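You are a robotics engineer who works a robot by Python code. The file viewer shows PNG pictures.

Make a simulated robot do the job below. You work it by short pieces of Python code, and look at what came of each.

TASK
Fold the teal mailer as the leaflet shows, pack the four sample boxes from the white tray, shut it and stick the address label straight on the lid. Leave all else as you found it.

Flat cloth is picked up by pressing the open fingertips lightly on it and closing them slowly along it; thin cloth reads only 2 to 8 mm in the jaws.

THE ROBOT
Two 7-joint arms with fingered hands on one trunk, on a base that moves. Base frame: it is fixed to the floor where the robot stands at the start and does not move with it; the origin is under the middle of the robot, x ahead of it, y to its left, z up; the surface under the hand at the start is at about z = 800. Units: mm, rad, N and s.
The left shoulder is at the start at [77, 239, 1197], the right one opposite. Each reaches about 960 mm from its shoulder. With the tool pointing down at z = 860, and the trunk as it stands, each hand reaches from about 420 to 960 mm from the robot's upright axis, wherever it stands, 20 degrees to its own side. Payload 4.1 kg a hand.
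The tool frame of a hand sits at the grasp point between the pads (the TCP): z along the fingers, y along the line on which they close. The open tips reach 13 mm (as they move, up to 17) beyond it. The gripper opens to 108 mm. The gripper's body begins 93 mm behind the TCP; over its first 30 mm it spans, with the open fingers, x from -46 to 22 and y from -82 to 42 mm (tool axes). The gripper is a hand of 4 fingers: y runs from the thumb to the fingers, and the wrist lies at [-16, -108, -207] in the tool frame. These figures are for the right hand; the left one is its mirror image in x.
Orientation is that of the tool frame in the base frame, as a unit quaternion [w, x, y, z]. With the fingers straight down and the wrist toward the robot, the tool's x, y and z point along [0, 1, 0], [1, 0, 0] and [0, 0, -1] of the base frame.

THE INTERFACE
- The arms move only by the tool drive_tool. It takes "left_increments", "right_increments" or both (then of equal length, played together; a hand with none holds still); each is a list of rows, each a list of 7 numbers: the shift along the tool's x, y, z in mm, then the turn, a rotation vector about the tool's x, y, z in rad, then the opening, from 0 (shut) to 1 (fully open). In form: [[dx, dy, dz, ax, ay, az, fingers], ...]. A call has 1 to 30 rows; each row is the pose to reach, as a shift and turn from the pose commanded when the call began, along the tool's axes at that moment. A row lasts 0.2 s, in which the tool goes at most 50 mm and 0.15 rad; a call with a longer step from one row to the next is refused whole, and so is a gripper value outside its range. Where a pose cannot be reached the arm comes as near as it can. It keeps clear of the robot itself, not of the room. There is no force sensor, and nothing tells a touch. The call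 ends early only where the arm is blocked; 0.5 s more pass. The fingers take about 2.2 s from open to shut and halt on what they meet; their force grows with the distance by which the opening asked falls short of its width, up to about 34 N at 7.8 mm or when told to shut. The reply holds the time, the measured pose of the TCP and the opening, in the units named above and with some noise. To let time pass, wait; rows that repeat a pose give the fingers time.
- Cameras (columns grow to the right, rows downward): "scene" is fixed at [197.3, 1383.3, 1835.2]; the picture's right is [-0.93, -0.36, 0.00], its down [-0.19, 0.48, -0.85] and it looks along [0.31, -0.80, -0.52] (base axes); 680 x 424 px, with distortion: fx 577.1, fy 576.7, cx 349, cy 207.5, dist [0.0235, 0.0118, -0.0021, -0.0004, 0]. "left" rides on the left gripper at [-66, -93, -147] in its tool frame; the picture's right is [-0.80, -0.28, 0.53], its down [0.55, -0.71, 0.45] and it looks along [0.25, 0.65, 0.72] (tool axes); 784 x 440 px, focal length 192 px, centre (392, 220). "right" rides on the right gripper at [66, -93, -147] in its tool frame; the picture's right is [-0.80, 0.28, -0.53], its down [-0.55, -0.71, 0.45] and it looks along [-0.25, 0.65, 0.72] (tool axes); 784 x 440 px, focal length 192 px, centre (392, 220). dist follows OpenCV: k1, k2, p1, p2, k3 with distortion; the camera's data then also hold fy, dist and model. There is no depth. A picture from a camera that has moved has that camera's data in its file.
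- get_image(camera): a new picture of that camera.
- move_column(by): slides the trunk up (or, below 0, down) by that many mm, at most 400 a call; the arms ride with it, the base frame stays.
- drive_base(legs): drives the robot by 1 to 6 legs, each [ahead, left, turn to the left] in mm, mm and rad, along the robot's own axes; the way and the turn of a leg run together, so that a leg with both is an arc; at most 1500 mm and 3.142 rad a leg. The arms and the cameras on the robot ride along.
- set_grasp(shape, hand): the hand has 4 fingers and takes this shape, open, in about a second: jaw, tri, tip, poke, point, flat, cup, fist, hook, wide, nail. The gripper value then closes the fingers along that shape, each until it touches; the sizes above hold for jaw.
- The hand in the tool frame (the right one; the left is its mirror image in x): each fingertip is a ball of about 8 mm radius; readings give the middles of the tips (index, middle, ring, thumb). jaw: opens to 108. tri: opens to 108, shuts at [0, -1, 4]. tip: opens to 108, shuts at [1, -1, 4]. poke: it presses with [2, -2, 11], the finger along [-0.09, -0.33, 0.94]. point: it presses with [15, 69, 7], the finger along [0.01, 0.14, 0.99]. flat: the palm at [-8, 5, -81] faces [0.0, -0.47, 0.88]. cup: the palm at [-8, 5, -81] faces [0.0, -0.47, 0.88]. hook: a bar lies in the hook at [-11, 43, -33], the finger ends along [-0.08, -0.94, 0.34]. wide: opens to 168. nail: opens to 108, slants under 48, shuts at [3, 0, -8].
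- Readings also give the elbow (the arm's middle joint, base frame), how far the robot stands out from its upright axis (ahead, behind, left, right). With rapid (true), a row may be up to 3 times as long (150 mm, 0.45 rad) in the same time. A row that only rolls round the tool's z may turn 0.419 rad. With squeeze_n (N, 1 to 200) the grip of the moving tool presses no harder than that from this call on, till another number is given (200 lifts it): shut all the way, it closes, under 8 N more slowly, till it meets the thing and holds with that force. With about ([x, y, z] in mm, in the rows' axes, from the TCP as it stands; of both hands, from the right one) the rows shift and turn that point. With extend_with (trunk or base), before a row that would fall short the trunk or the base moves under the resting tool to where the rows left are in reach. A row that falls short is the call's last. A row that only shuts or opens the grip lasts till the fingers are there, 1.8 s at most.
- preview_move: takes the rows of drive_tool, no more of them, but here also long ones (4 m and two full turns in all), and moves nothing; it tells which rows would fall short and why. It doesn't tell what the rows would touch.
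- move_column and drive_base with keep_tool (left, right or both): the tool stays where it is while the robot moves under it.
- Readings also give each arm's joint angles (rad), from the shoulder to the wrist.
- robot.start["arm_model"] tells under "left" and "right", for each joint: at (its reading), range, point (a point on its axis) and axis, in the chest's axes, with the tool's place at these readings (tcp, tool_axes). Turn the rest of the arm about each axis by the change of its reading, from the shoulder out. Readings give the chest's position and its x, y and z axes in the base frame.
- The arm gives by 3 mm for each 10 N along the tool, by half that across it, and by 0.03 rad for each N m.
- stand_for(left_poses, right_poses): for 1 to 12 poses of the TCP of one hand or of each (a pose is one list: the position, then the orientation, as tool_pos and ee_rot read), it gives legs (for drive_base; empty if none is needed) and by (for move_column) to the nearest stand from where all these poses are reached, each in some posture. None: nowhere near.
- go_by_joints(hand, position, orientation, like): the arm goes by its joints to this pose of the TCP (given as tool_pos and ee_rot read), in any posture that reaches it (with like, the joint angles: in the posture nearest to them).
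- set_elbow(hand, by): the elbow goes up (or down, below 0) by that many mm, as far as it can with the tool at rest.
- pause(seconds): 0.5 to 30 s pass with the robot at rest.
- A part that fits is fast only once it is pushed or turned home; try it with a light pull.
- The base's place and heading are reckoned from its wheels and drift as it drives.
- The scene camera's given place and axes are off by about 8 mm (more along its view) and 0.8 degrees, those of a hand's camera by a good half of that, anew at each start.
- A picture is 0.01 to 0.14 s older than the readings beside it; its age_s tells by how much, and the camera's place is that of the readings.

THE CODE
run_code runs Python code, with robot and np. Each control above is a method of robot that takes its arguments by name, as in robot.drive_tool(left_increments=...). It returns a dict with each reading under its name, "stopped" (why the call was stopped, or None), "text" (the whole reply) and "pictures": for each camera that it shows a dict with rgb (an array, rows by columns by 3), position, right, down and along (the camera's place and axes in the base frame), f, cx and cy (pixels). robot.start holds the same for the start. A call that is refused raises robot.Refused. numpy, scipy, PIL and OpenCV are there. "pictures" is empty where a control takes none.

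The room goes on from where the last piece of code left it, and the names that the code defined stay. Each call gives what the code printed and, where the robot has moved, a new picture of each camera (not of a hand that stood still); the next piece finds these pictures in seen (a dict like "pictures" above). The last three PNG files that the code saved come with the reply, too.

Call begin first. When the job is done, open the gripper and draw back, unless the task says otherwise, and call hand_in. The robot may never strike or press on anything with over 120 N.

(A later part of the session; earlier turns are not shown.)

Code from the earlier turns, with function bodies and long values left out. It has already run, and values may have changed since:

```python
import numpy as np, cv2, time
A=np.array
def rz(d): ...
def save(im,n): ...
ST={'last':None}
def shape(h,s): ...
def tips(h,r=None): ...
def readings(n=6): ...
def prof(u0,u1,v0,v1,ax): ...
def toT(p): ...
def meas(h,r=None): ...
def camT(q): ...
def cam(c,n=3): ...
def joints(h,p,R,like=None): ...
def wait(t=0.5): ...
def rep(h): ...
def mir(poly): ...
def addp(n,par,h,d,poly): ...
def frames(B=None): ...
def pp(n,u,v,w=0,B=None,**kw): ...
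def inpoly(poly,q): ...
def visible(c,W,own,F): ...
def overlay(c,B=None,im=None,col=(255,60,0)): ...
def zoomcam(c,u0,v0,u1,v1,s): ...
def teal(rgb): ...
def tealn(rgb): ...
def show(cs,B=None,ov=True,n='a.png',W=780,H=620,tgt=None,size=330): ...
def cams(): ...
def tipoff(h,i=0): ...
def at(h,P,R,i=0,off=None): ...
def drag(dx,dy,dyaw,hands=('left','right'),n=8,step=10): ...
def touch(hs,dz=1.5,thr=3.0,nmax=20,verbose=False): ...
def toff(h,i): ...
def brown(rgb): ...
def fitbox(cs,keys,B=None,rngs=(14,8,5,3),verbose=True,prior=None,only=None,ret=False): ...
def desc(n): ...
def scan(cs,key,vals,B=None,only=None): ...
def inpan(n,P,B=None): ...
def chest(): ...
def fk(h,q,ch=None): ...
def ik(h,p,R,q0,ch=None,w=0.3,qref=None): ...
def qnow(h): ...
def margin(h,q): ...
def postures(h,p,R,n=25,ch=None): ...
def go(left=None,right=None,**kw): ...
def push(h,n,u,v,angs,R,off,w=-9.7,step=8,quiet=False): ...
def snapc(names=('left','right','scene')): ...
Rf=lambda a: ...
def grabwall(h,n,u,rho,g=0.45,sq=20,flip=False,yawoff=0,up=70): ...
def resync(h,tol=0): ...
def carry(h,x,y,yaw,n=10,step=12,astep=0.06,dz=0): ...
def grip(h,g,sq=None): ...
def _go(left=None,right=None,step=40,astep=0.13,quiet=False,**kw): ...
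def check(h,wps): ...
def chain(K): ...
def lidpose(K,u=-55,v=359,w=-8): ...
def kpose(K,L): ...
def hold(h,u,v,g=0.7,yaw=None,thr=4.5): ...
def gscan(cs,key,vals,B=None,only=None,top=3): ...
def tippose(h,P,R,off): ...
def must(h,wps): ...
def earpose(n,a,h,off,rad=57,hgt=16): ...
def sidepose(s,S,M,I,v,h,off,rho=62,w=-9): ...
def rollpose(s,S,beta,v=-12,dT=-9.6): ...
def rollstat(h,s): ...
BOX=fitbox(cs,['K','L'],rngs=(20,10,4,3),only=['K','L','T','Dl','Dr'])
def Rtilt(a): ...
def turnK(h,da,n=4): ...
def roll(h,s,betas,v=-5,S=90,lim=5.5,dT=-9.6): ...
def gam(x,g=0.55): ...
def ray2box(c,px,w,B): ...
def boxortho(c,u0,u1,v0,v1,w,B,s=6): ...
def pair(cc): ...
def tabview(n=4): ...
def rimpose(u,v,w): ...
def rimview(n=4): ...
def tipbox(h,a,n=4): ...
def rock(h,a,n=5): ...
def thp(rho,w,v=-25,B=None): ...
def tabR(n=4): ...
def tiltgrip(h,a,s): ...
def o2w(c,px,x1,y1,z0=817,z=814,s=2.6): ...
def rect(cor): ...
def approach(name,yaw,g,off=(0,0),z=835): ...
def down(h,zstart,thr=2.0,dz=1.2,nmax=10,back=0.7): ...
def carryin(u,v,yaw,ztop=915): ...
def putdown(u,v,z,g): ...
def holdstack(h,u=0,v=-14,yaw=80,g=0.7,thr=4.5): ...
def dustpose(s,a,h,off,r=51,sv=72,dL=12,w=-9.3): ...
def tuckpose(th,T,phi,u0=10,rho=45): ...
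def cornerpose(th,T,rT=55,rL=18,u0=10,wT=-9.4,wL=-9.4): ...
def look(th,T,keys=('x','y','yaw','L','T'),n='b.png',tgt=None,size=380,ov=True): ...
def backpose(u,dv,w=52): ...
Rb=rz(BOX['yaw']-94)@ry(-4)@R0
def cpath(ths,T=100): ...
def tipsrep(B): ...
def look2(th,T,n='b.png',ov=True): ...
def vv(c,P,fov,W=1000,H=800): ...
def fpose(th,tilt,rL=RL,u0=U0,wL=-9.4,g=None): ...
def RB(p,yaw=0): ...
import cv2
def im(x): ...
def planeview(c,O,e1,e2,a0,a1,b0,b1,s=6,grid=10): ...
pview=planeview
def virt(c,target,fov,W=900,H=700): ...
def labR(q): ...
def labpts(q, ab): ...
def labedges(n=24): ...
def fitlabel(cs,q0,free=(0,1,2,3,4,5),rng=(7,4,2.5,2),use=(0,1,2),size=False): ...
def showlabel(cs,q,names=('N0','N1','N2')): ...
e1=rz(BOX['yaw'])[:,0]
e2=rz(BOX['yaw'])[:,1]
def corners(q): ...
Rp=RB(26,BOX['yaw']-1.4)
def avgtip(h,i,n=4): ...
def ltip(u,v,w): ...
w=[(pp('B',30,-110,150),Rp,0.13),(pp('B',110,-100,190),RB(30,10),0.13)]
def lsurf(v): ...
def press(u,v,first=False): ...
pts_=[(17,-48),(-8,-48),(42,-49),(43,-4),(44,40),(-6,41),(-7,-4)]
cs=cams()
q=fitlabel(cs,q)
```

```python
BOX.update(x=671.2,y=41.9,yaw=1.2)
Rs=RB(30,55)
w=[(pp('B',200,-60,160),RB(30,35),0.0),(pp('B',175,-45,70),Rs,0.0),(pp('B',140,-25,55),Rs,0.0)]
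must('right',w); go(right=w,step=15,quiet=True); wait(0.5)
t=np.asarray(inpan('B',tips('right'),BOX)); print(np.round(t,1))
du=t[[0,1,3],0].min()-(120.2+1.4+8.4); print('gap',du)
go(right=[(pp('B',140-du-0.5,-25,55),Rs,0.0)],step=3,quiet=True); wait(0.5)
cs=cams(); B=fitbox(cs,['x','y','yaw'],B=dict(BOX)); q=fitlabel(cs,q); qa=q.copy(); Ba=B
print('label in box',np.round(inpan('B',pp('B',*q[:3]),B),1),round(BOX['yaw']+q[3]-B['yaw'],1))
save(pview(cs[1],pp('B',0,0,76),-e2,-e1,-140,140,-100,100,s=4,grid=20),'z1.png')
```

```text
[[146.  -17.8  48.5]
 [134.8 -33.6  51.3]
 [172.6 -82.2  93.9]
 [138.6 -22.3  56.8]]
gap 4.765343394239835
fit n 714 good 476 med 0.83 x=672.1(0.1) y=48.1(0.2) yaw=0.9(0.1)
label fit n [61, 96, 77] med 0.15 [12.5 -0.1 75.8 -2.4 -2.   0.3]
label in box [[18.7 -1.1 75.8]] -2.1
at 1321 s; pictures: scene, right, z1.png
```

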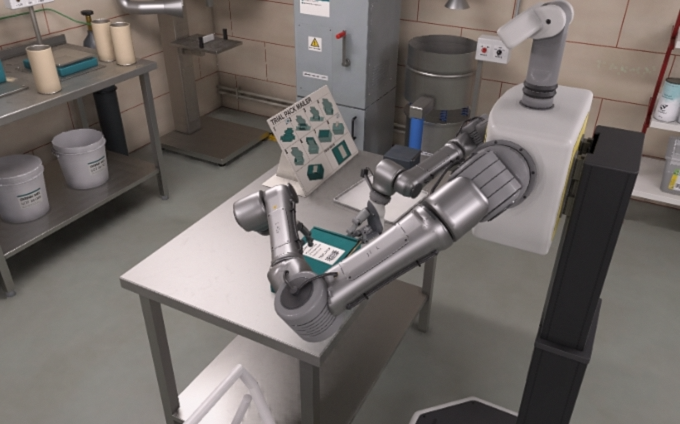

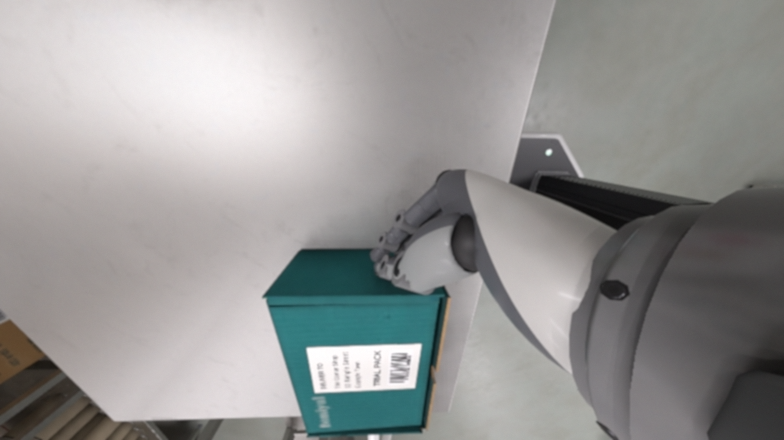

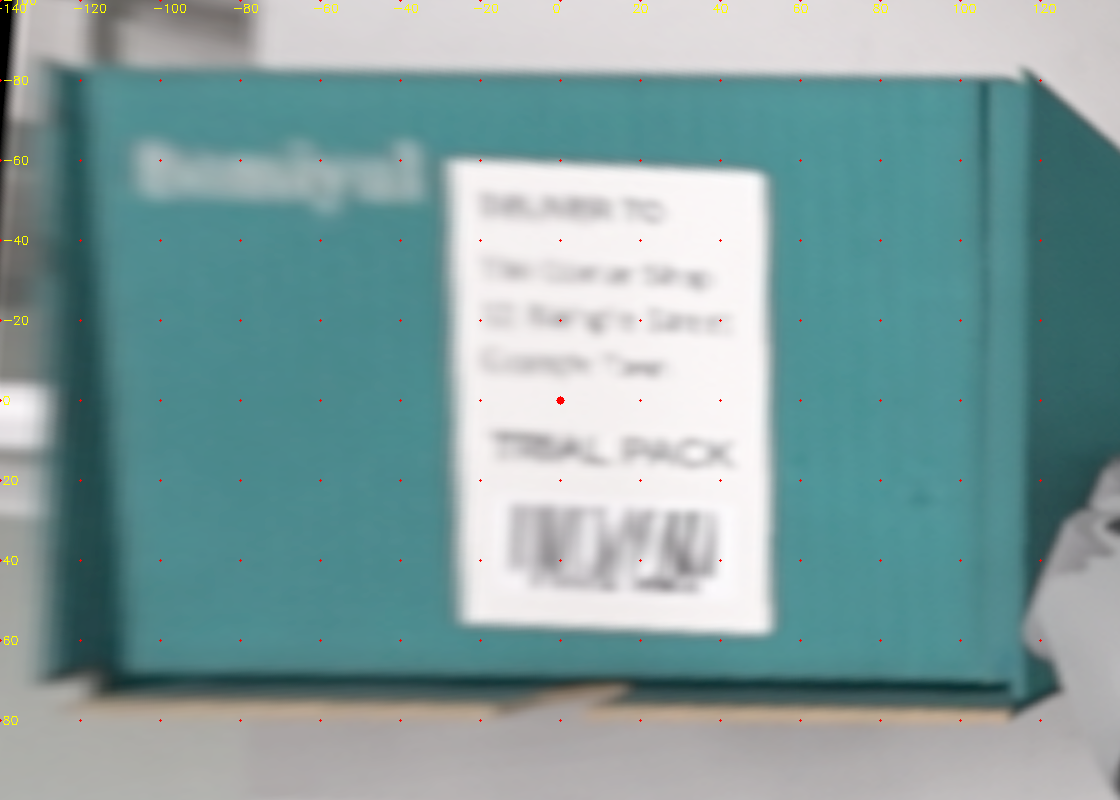

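```python
BOX.update(x=B['x'],y=B['y'],yaw=B['yaw'])
before=cam('right',4)
u0_,v0_=10,-32; w0=lsurf(v0_)+8.4
go(left=[ltip(u0_,v0_,w0+20),ltip(u0_,v0_,w0+1)],step=10,quiet=True)
go(left=[ltip(u0_,v0_,w0-3.8)],step=2,quiet=True); print(avgtip('left',0,1))
go(left=[ltip(u0_+9,v0_,w0-3.8)],step=1.5,quiet=True); print(avgtip('left',0,1))
go(left=[ltip(u0_+8,v0_,w0+15),ltip(-70,-10,160)],step=10,quiet=True); wait(0.5)
after=cam('right',4)
e1=rz(BOX['yaw'])[:,0]; e2=rz(BOX['yaw'])[:,1]
for c in (before,after):
    Bc=fitbox([c],['x','y','yaw'],B=dict(BOX)); qc=fitlabel([c],[18.7,-1.1,75.8,-2.1,-2.1,0],free=(0,1,3),use=(0,))
    print(np.round(inpan('B',pp('B',*qc[:3]),Bc),1),round(BOX['yaw']+qc[3]-Bc['yaw'],2))
a_=pview(before,pp('B',0,0,76),-e2,-e1,-140,140,-100,100,s=4,grid=0); b_=pview(after,pp('B',0,0,76),-e2,-e1,-140,140,-100,100,s=4,grid=0)
save(np.dstack([a_[...,1],b_[...,1],b_[...,1]]),'z1.png')
```

```text
(array([ 11.9, -29.7,  80.8]), array([ 2.2, -0.3,  1.3]))
(array([ 20. , -29.7,  82.2]), array([1.7, 0.3, 3.8]))
fit n 251 good 160 med 0.73 x=672.9(0.1) y=46.3(0.4) yaw=0.6(0.1)
label fit n [96] med 0.11 [18.9 -1.1 75.8 -2.1 -2.1  0. ]
[[17.2 -1.7 75.8]] -1.84
fit n 255 good 162 med 0.69 x=673.0(0.1) y=46.6(0.4) yaw=0.5(0.1)
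label fit n [96] med 0.09 [18.8 -1.  75.8 -2.2 -2.1  0. ]
[[17.3 -1.7 75.8]] -1.84
at 1333 s; pictures: scene, left, z1.png
```

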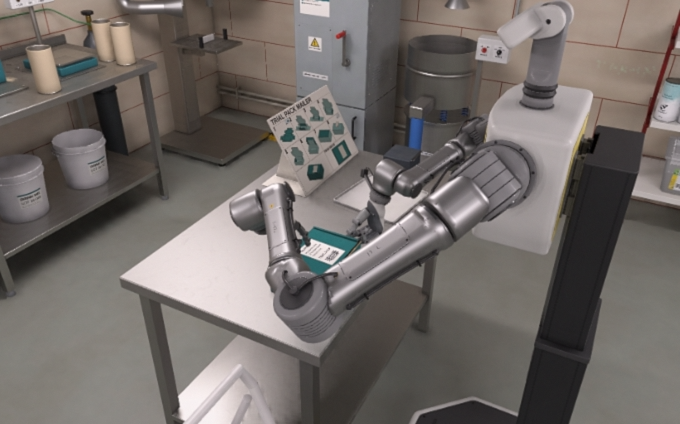

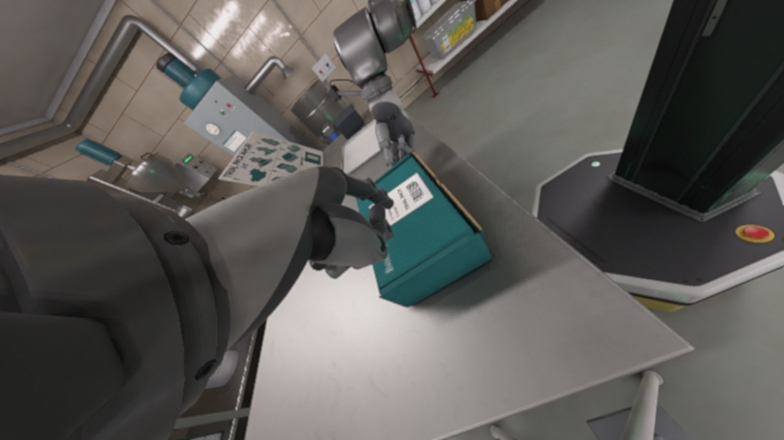

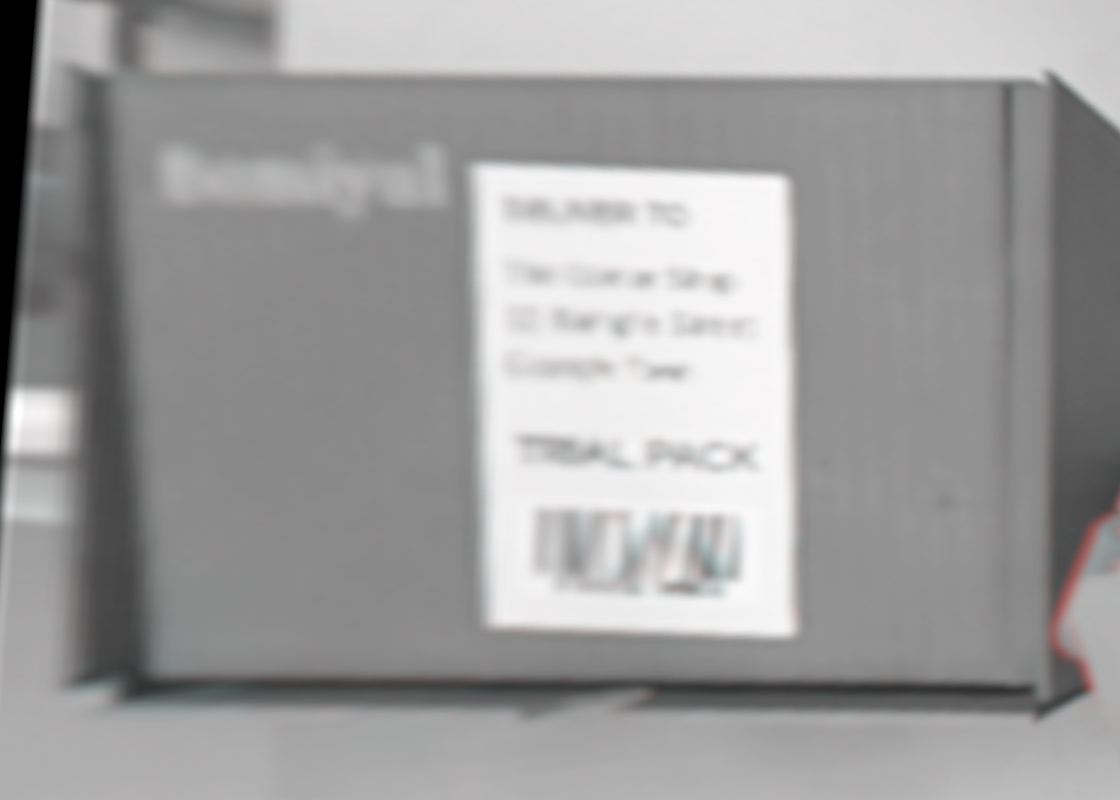

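```python
wr=[(pp('B',185,-45,65),Rs,0.0),(pp('B',215,-70,180),RB(30,35),0.3),(A([620,-260,1030]),RB(35,25),1.0)]
wl=[(A([700,300,1020]),Rb,1.0),(A([660,380,1040]),rz(30)@Rb,1.0)]
must('right',wr); must('left',wl)
go(right=wr,left=wl,step=20,quiet=True)
shape('left','jaw')
wait(8)
cs=cams(); B=fitbox(cs,['x','y','yaw'],B=dict(BOX)); q=fitlabel(cs,[18.7,-1.1,75.8,-2.1,-2.1,0]); corners(q)
print(ST['last']['left_finger_gap'],ST['last']['right_finger_gap'],np.round(meas('left')[0]),np.round(meas('right')[0]))
s0=robot.start['pictures']['scene']['rgb']; s1=robot.get_image(camera='scene')['pictures']['scene']['rgb']
cr=lambda I: cv2.resize(np.ascontiguousarray(I[70:340,110:470]),None,fx=2.2,fy=2.2,interpolation=cv2.INTER_CUBIC)
save(np.hstack([cr(s0),cr(s1)]),'z0.png')
save(gam(virt(cs[0],pp('B',0,0,50),45,1000,750),0.7),'z1.png')
save(gam(virt(cs[1],pp('B',0,0,50),50,1000,750),0.7),'z2.png')
```

```text
left jaw [[-9.6, 60.3, 4.0], [10.2, 56.4, 4.1], [27.6, 49.8, 1.6], [7.1, -57.7, 2.7]] None
fit n 1100 good 711 med 0.83 x=673.4(0.2) y=47.1(0.3) yaw=0.5(0.1)
label fit n [96, 86, 88] med 0.13 [19.4 -0.1 75.1 -2.3 -2.2 -0.5]
FL [-16.9  59.   77. ]; FR [60.4 55.9 77.6]; NL [-21.5 -56.1  72.6]; NR [ 55.8 -59.3  73.3]; 
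105.4 105.7 [ 664.  381. 1039.] [ 620. -258. 1029.]
at 1350 s; pictures: scene, right, left, z0.png, z1.png, z2.png
```

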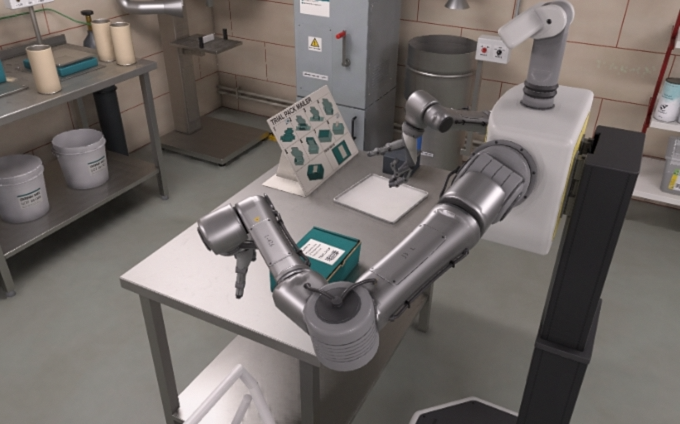

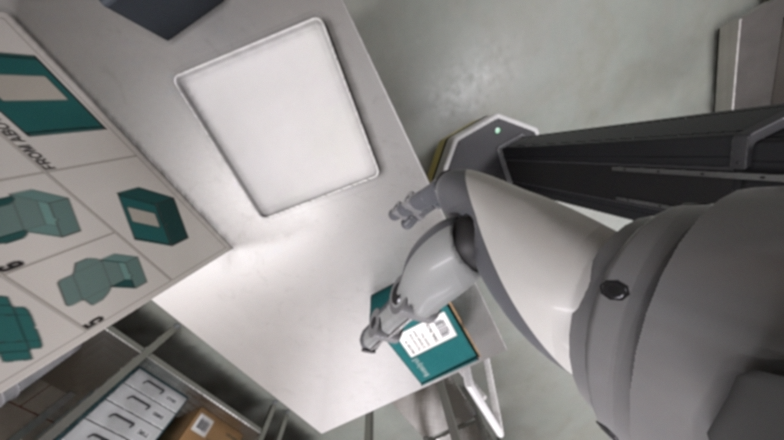

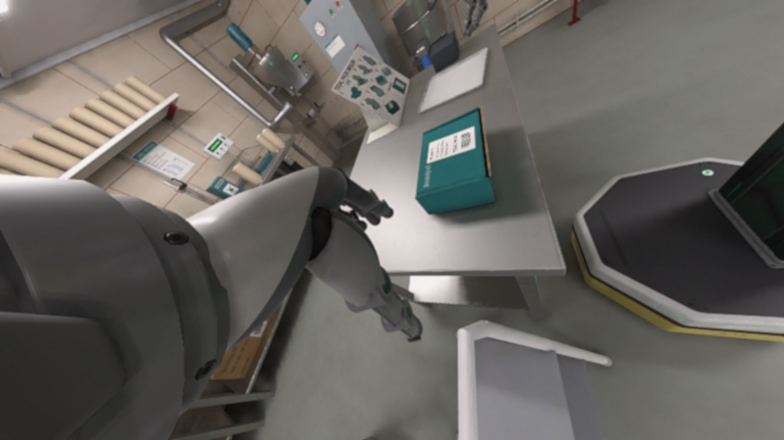

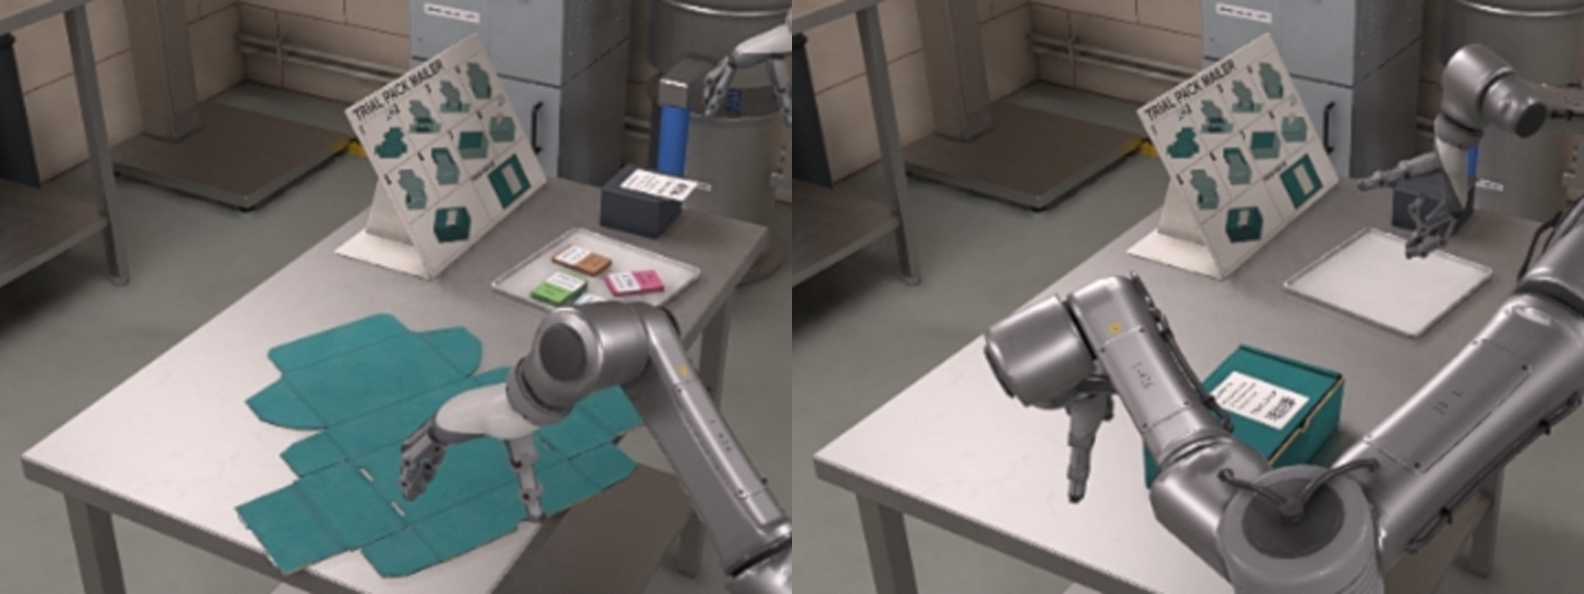

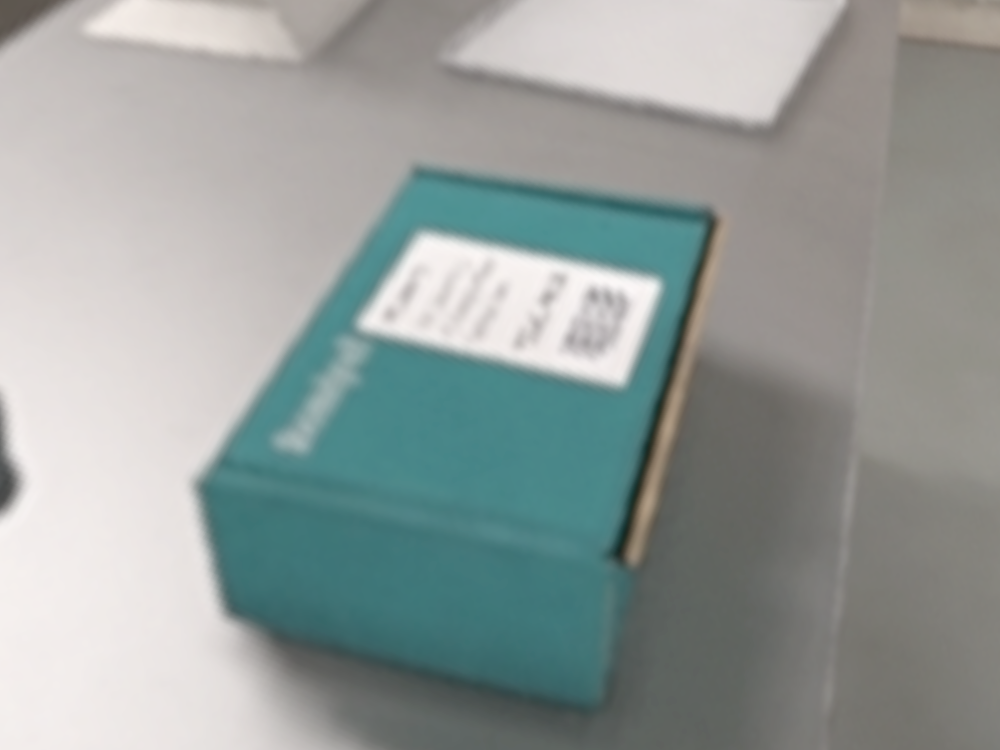

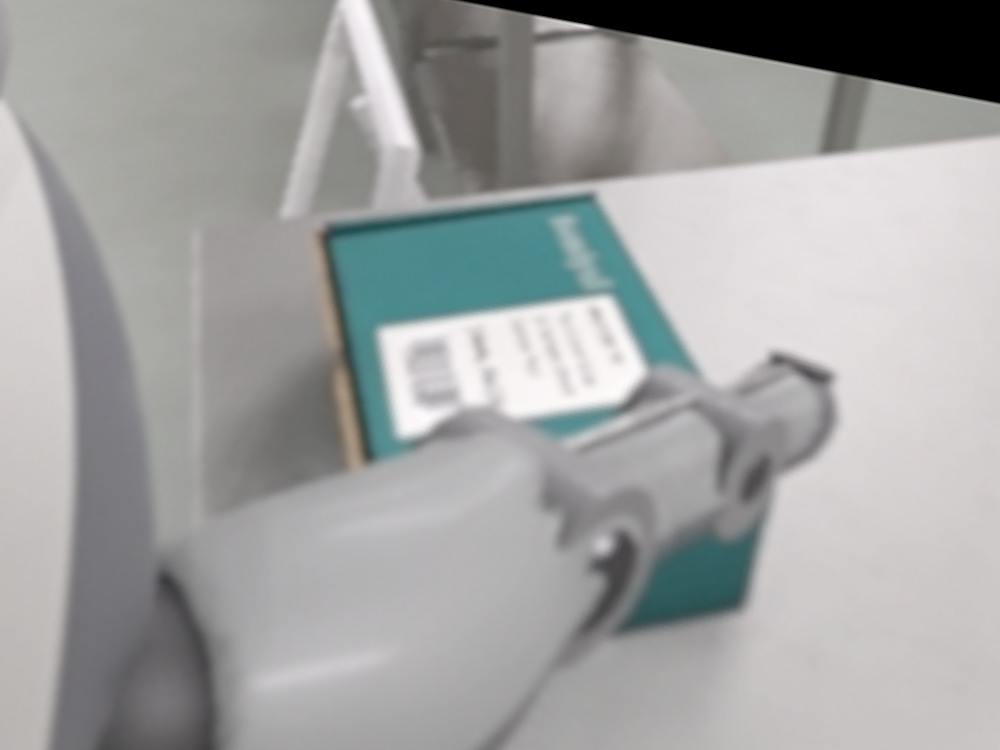

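Request:
hand_in()

```text
Handed in.
```

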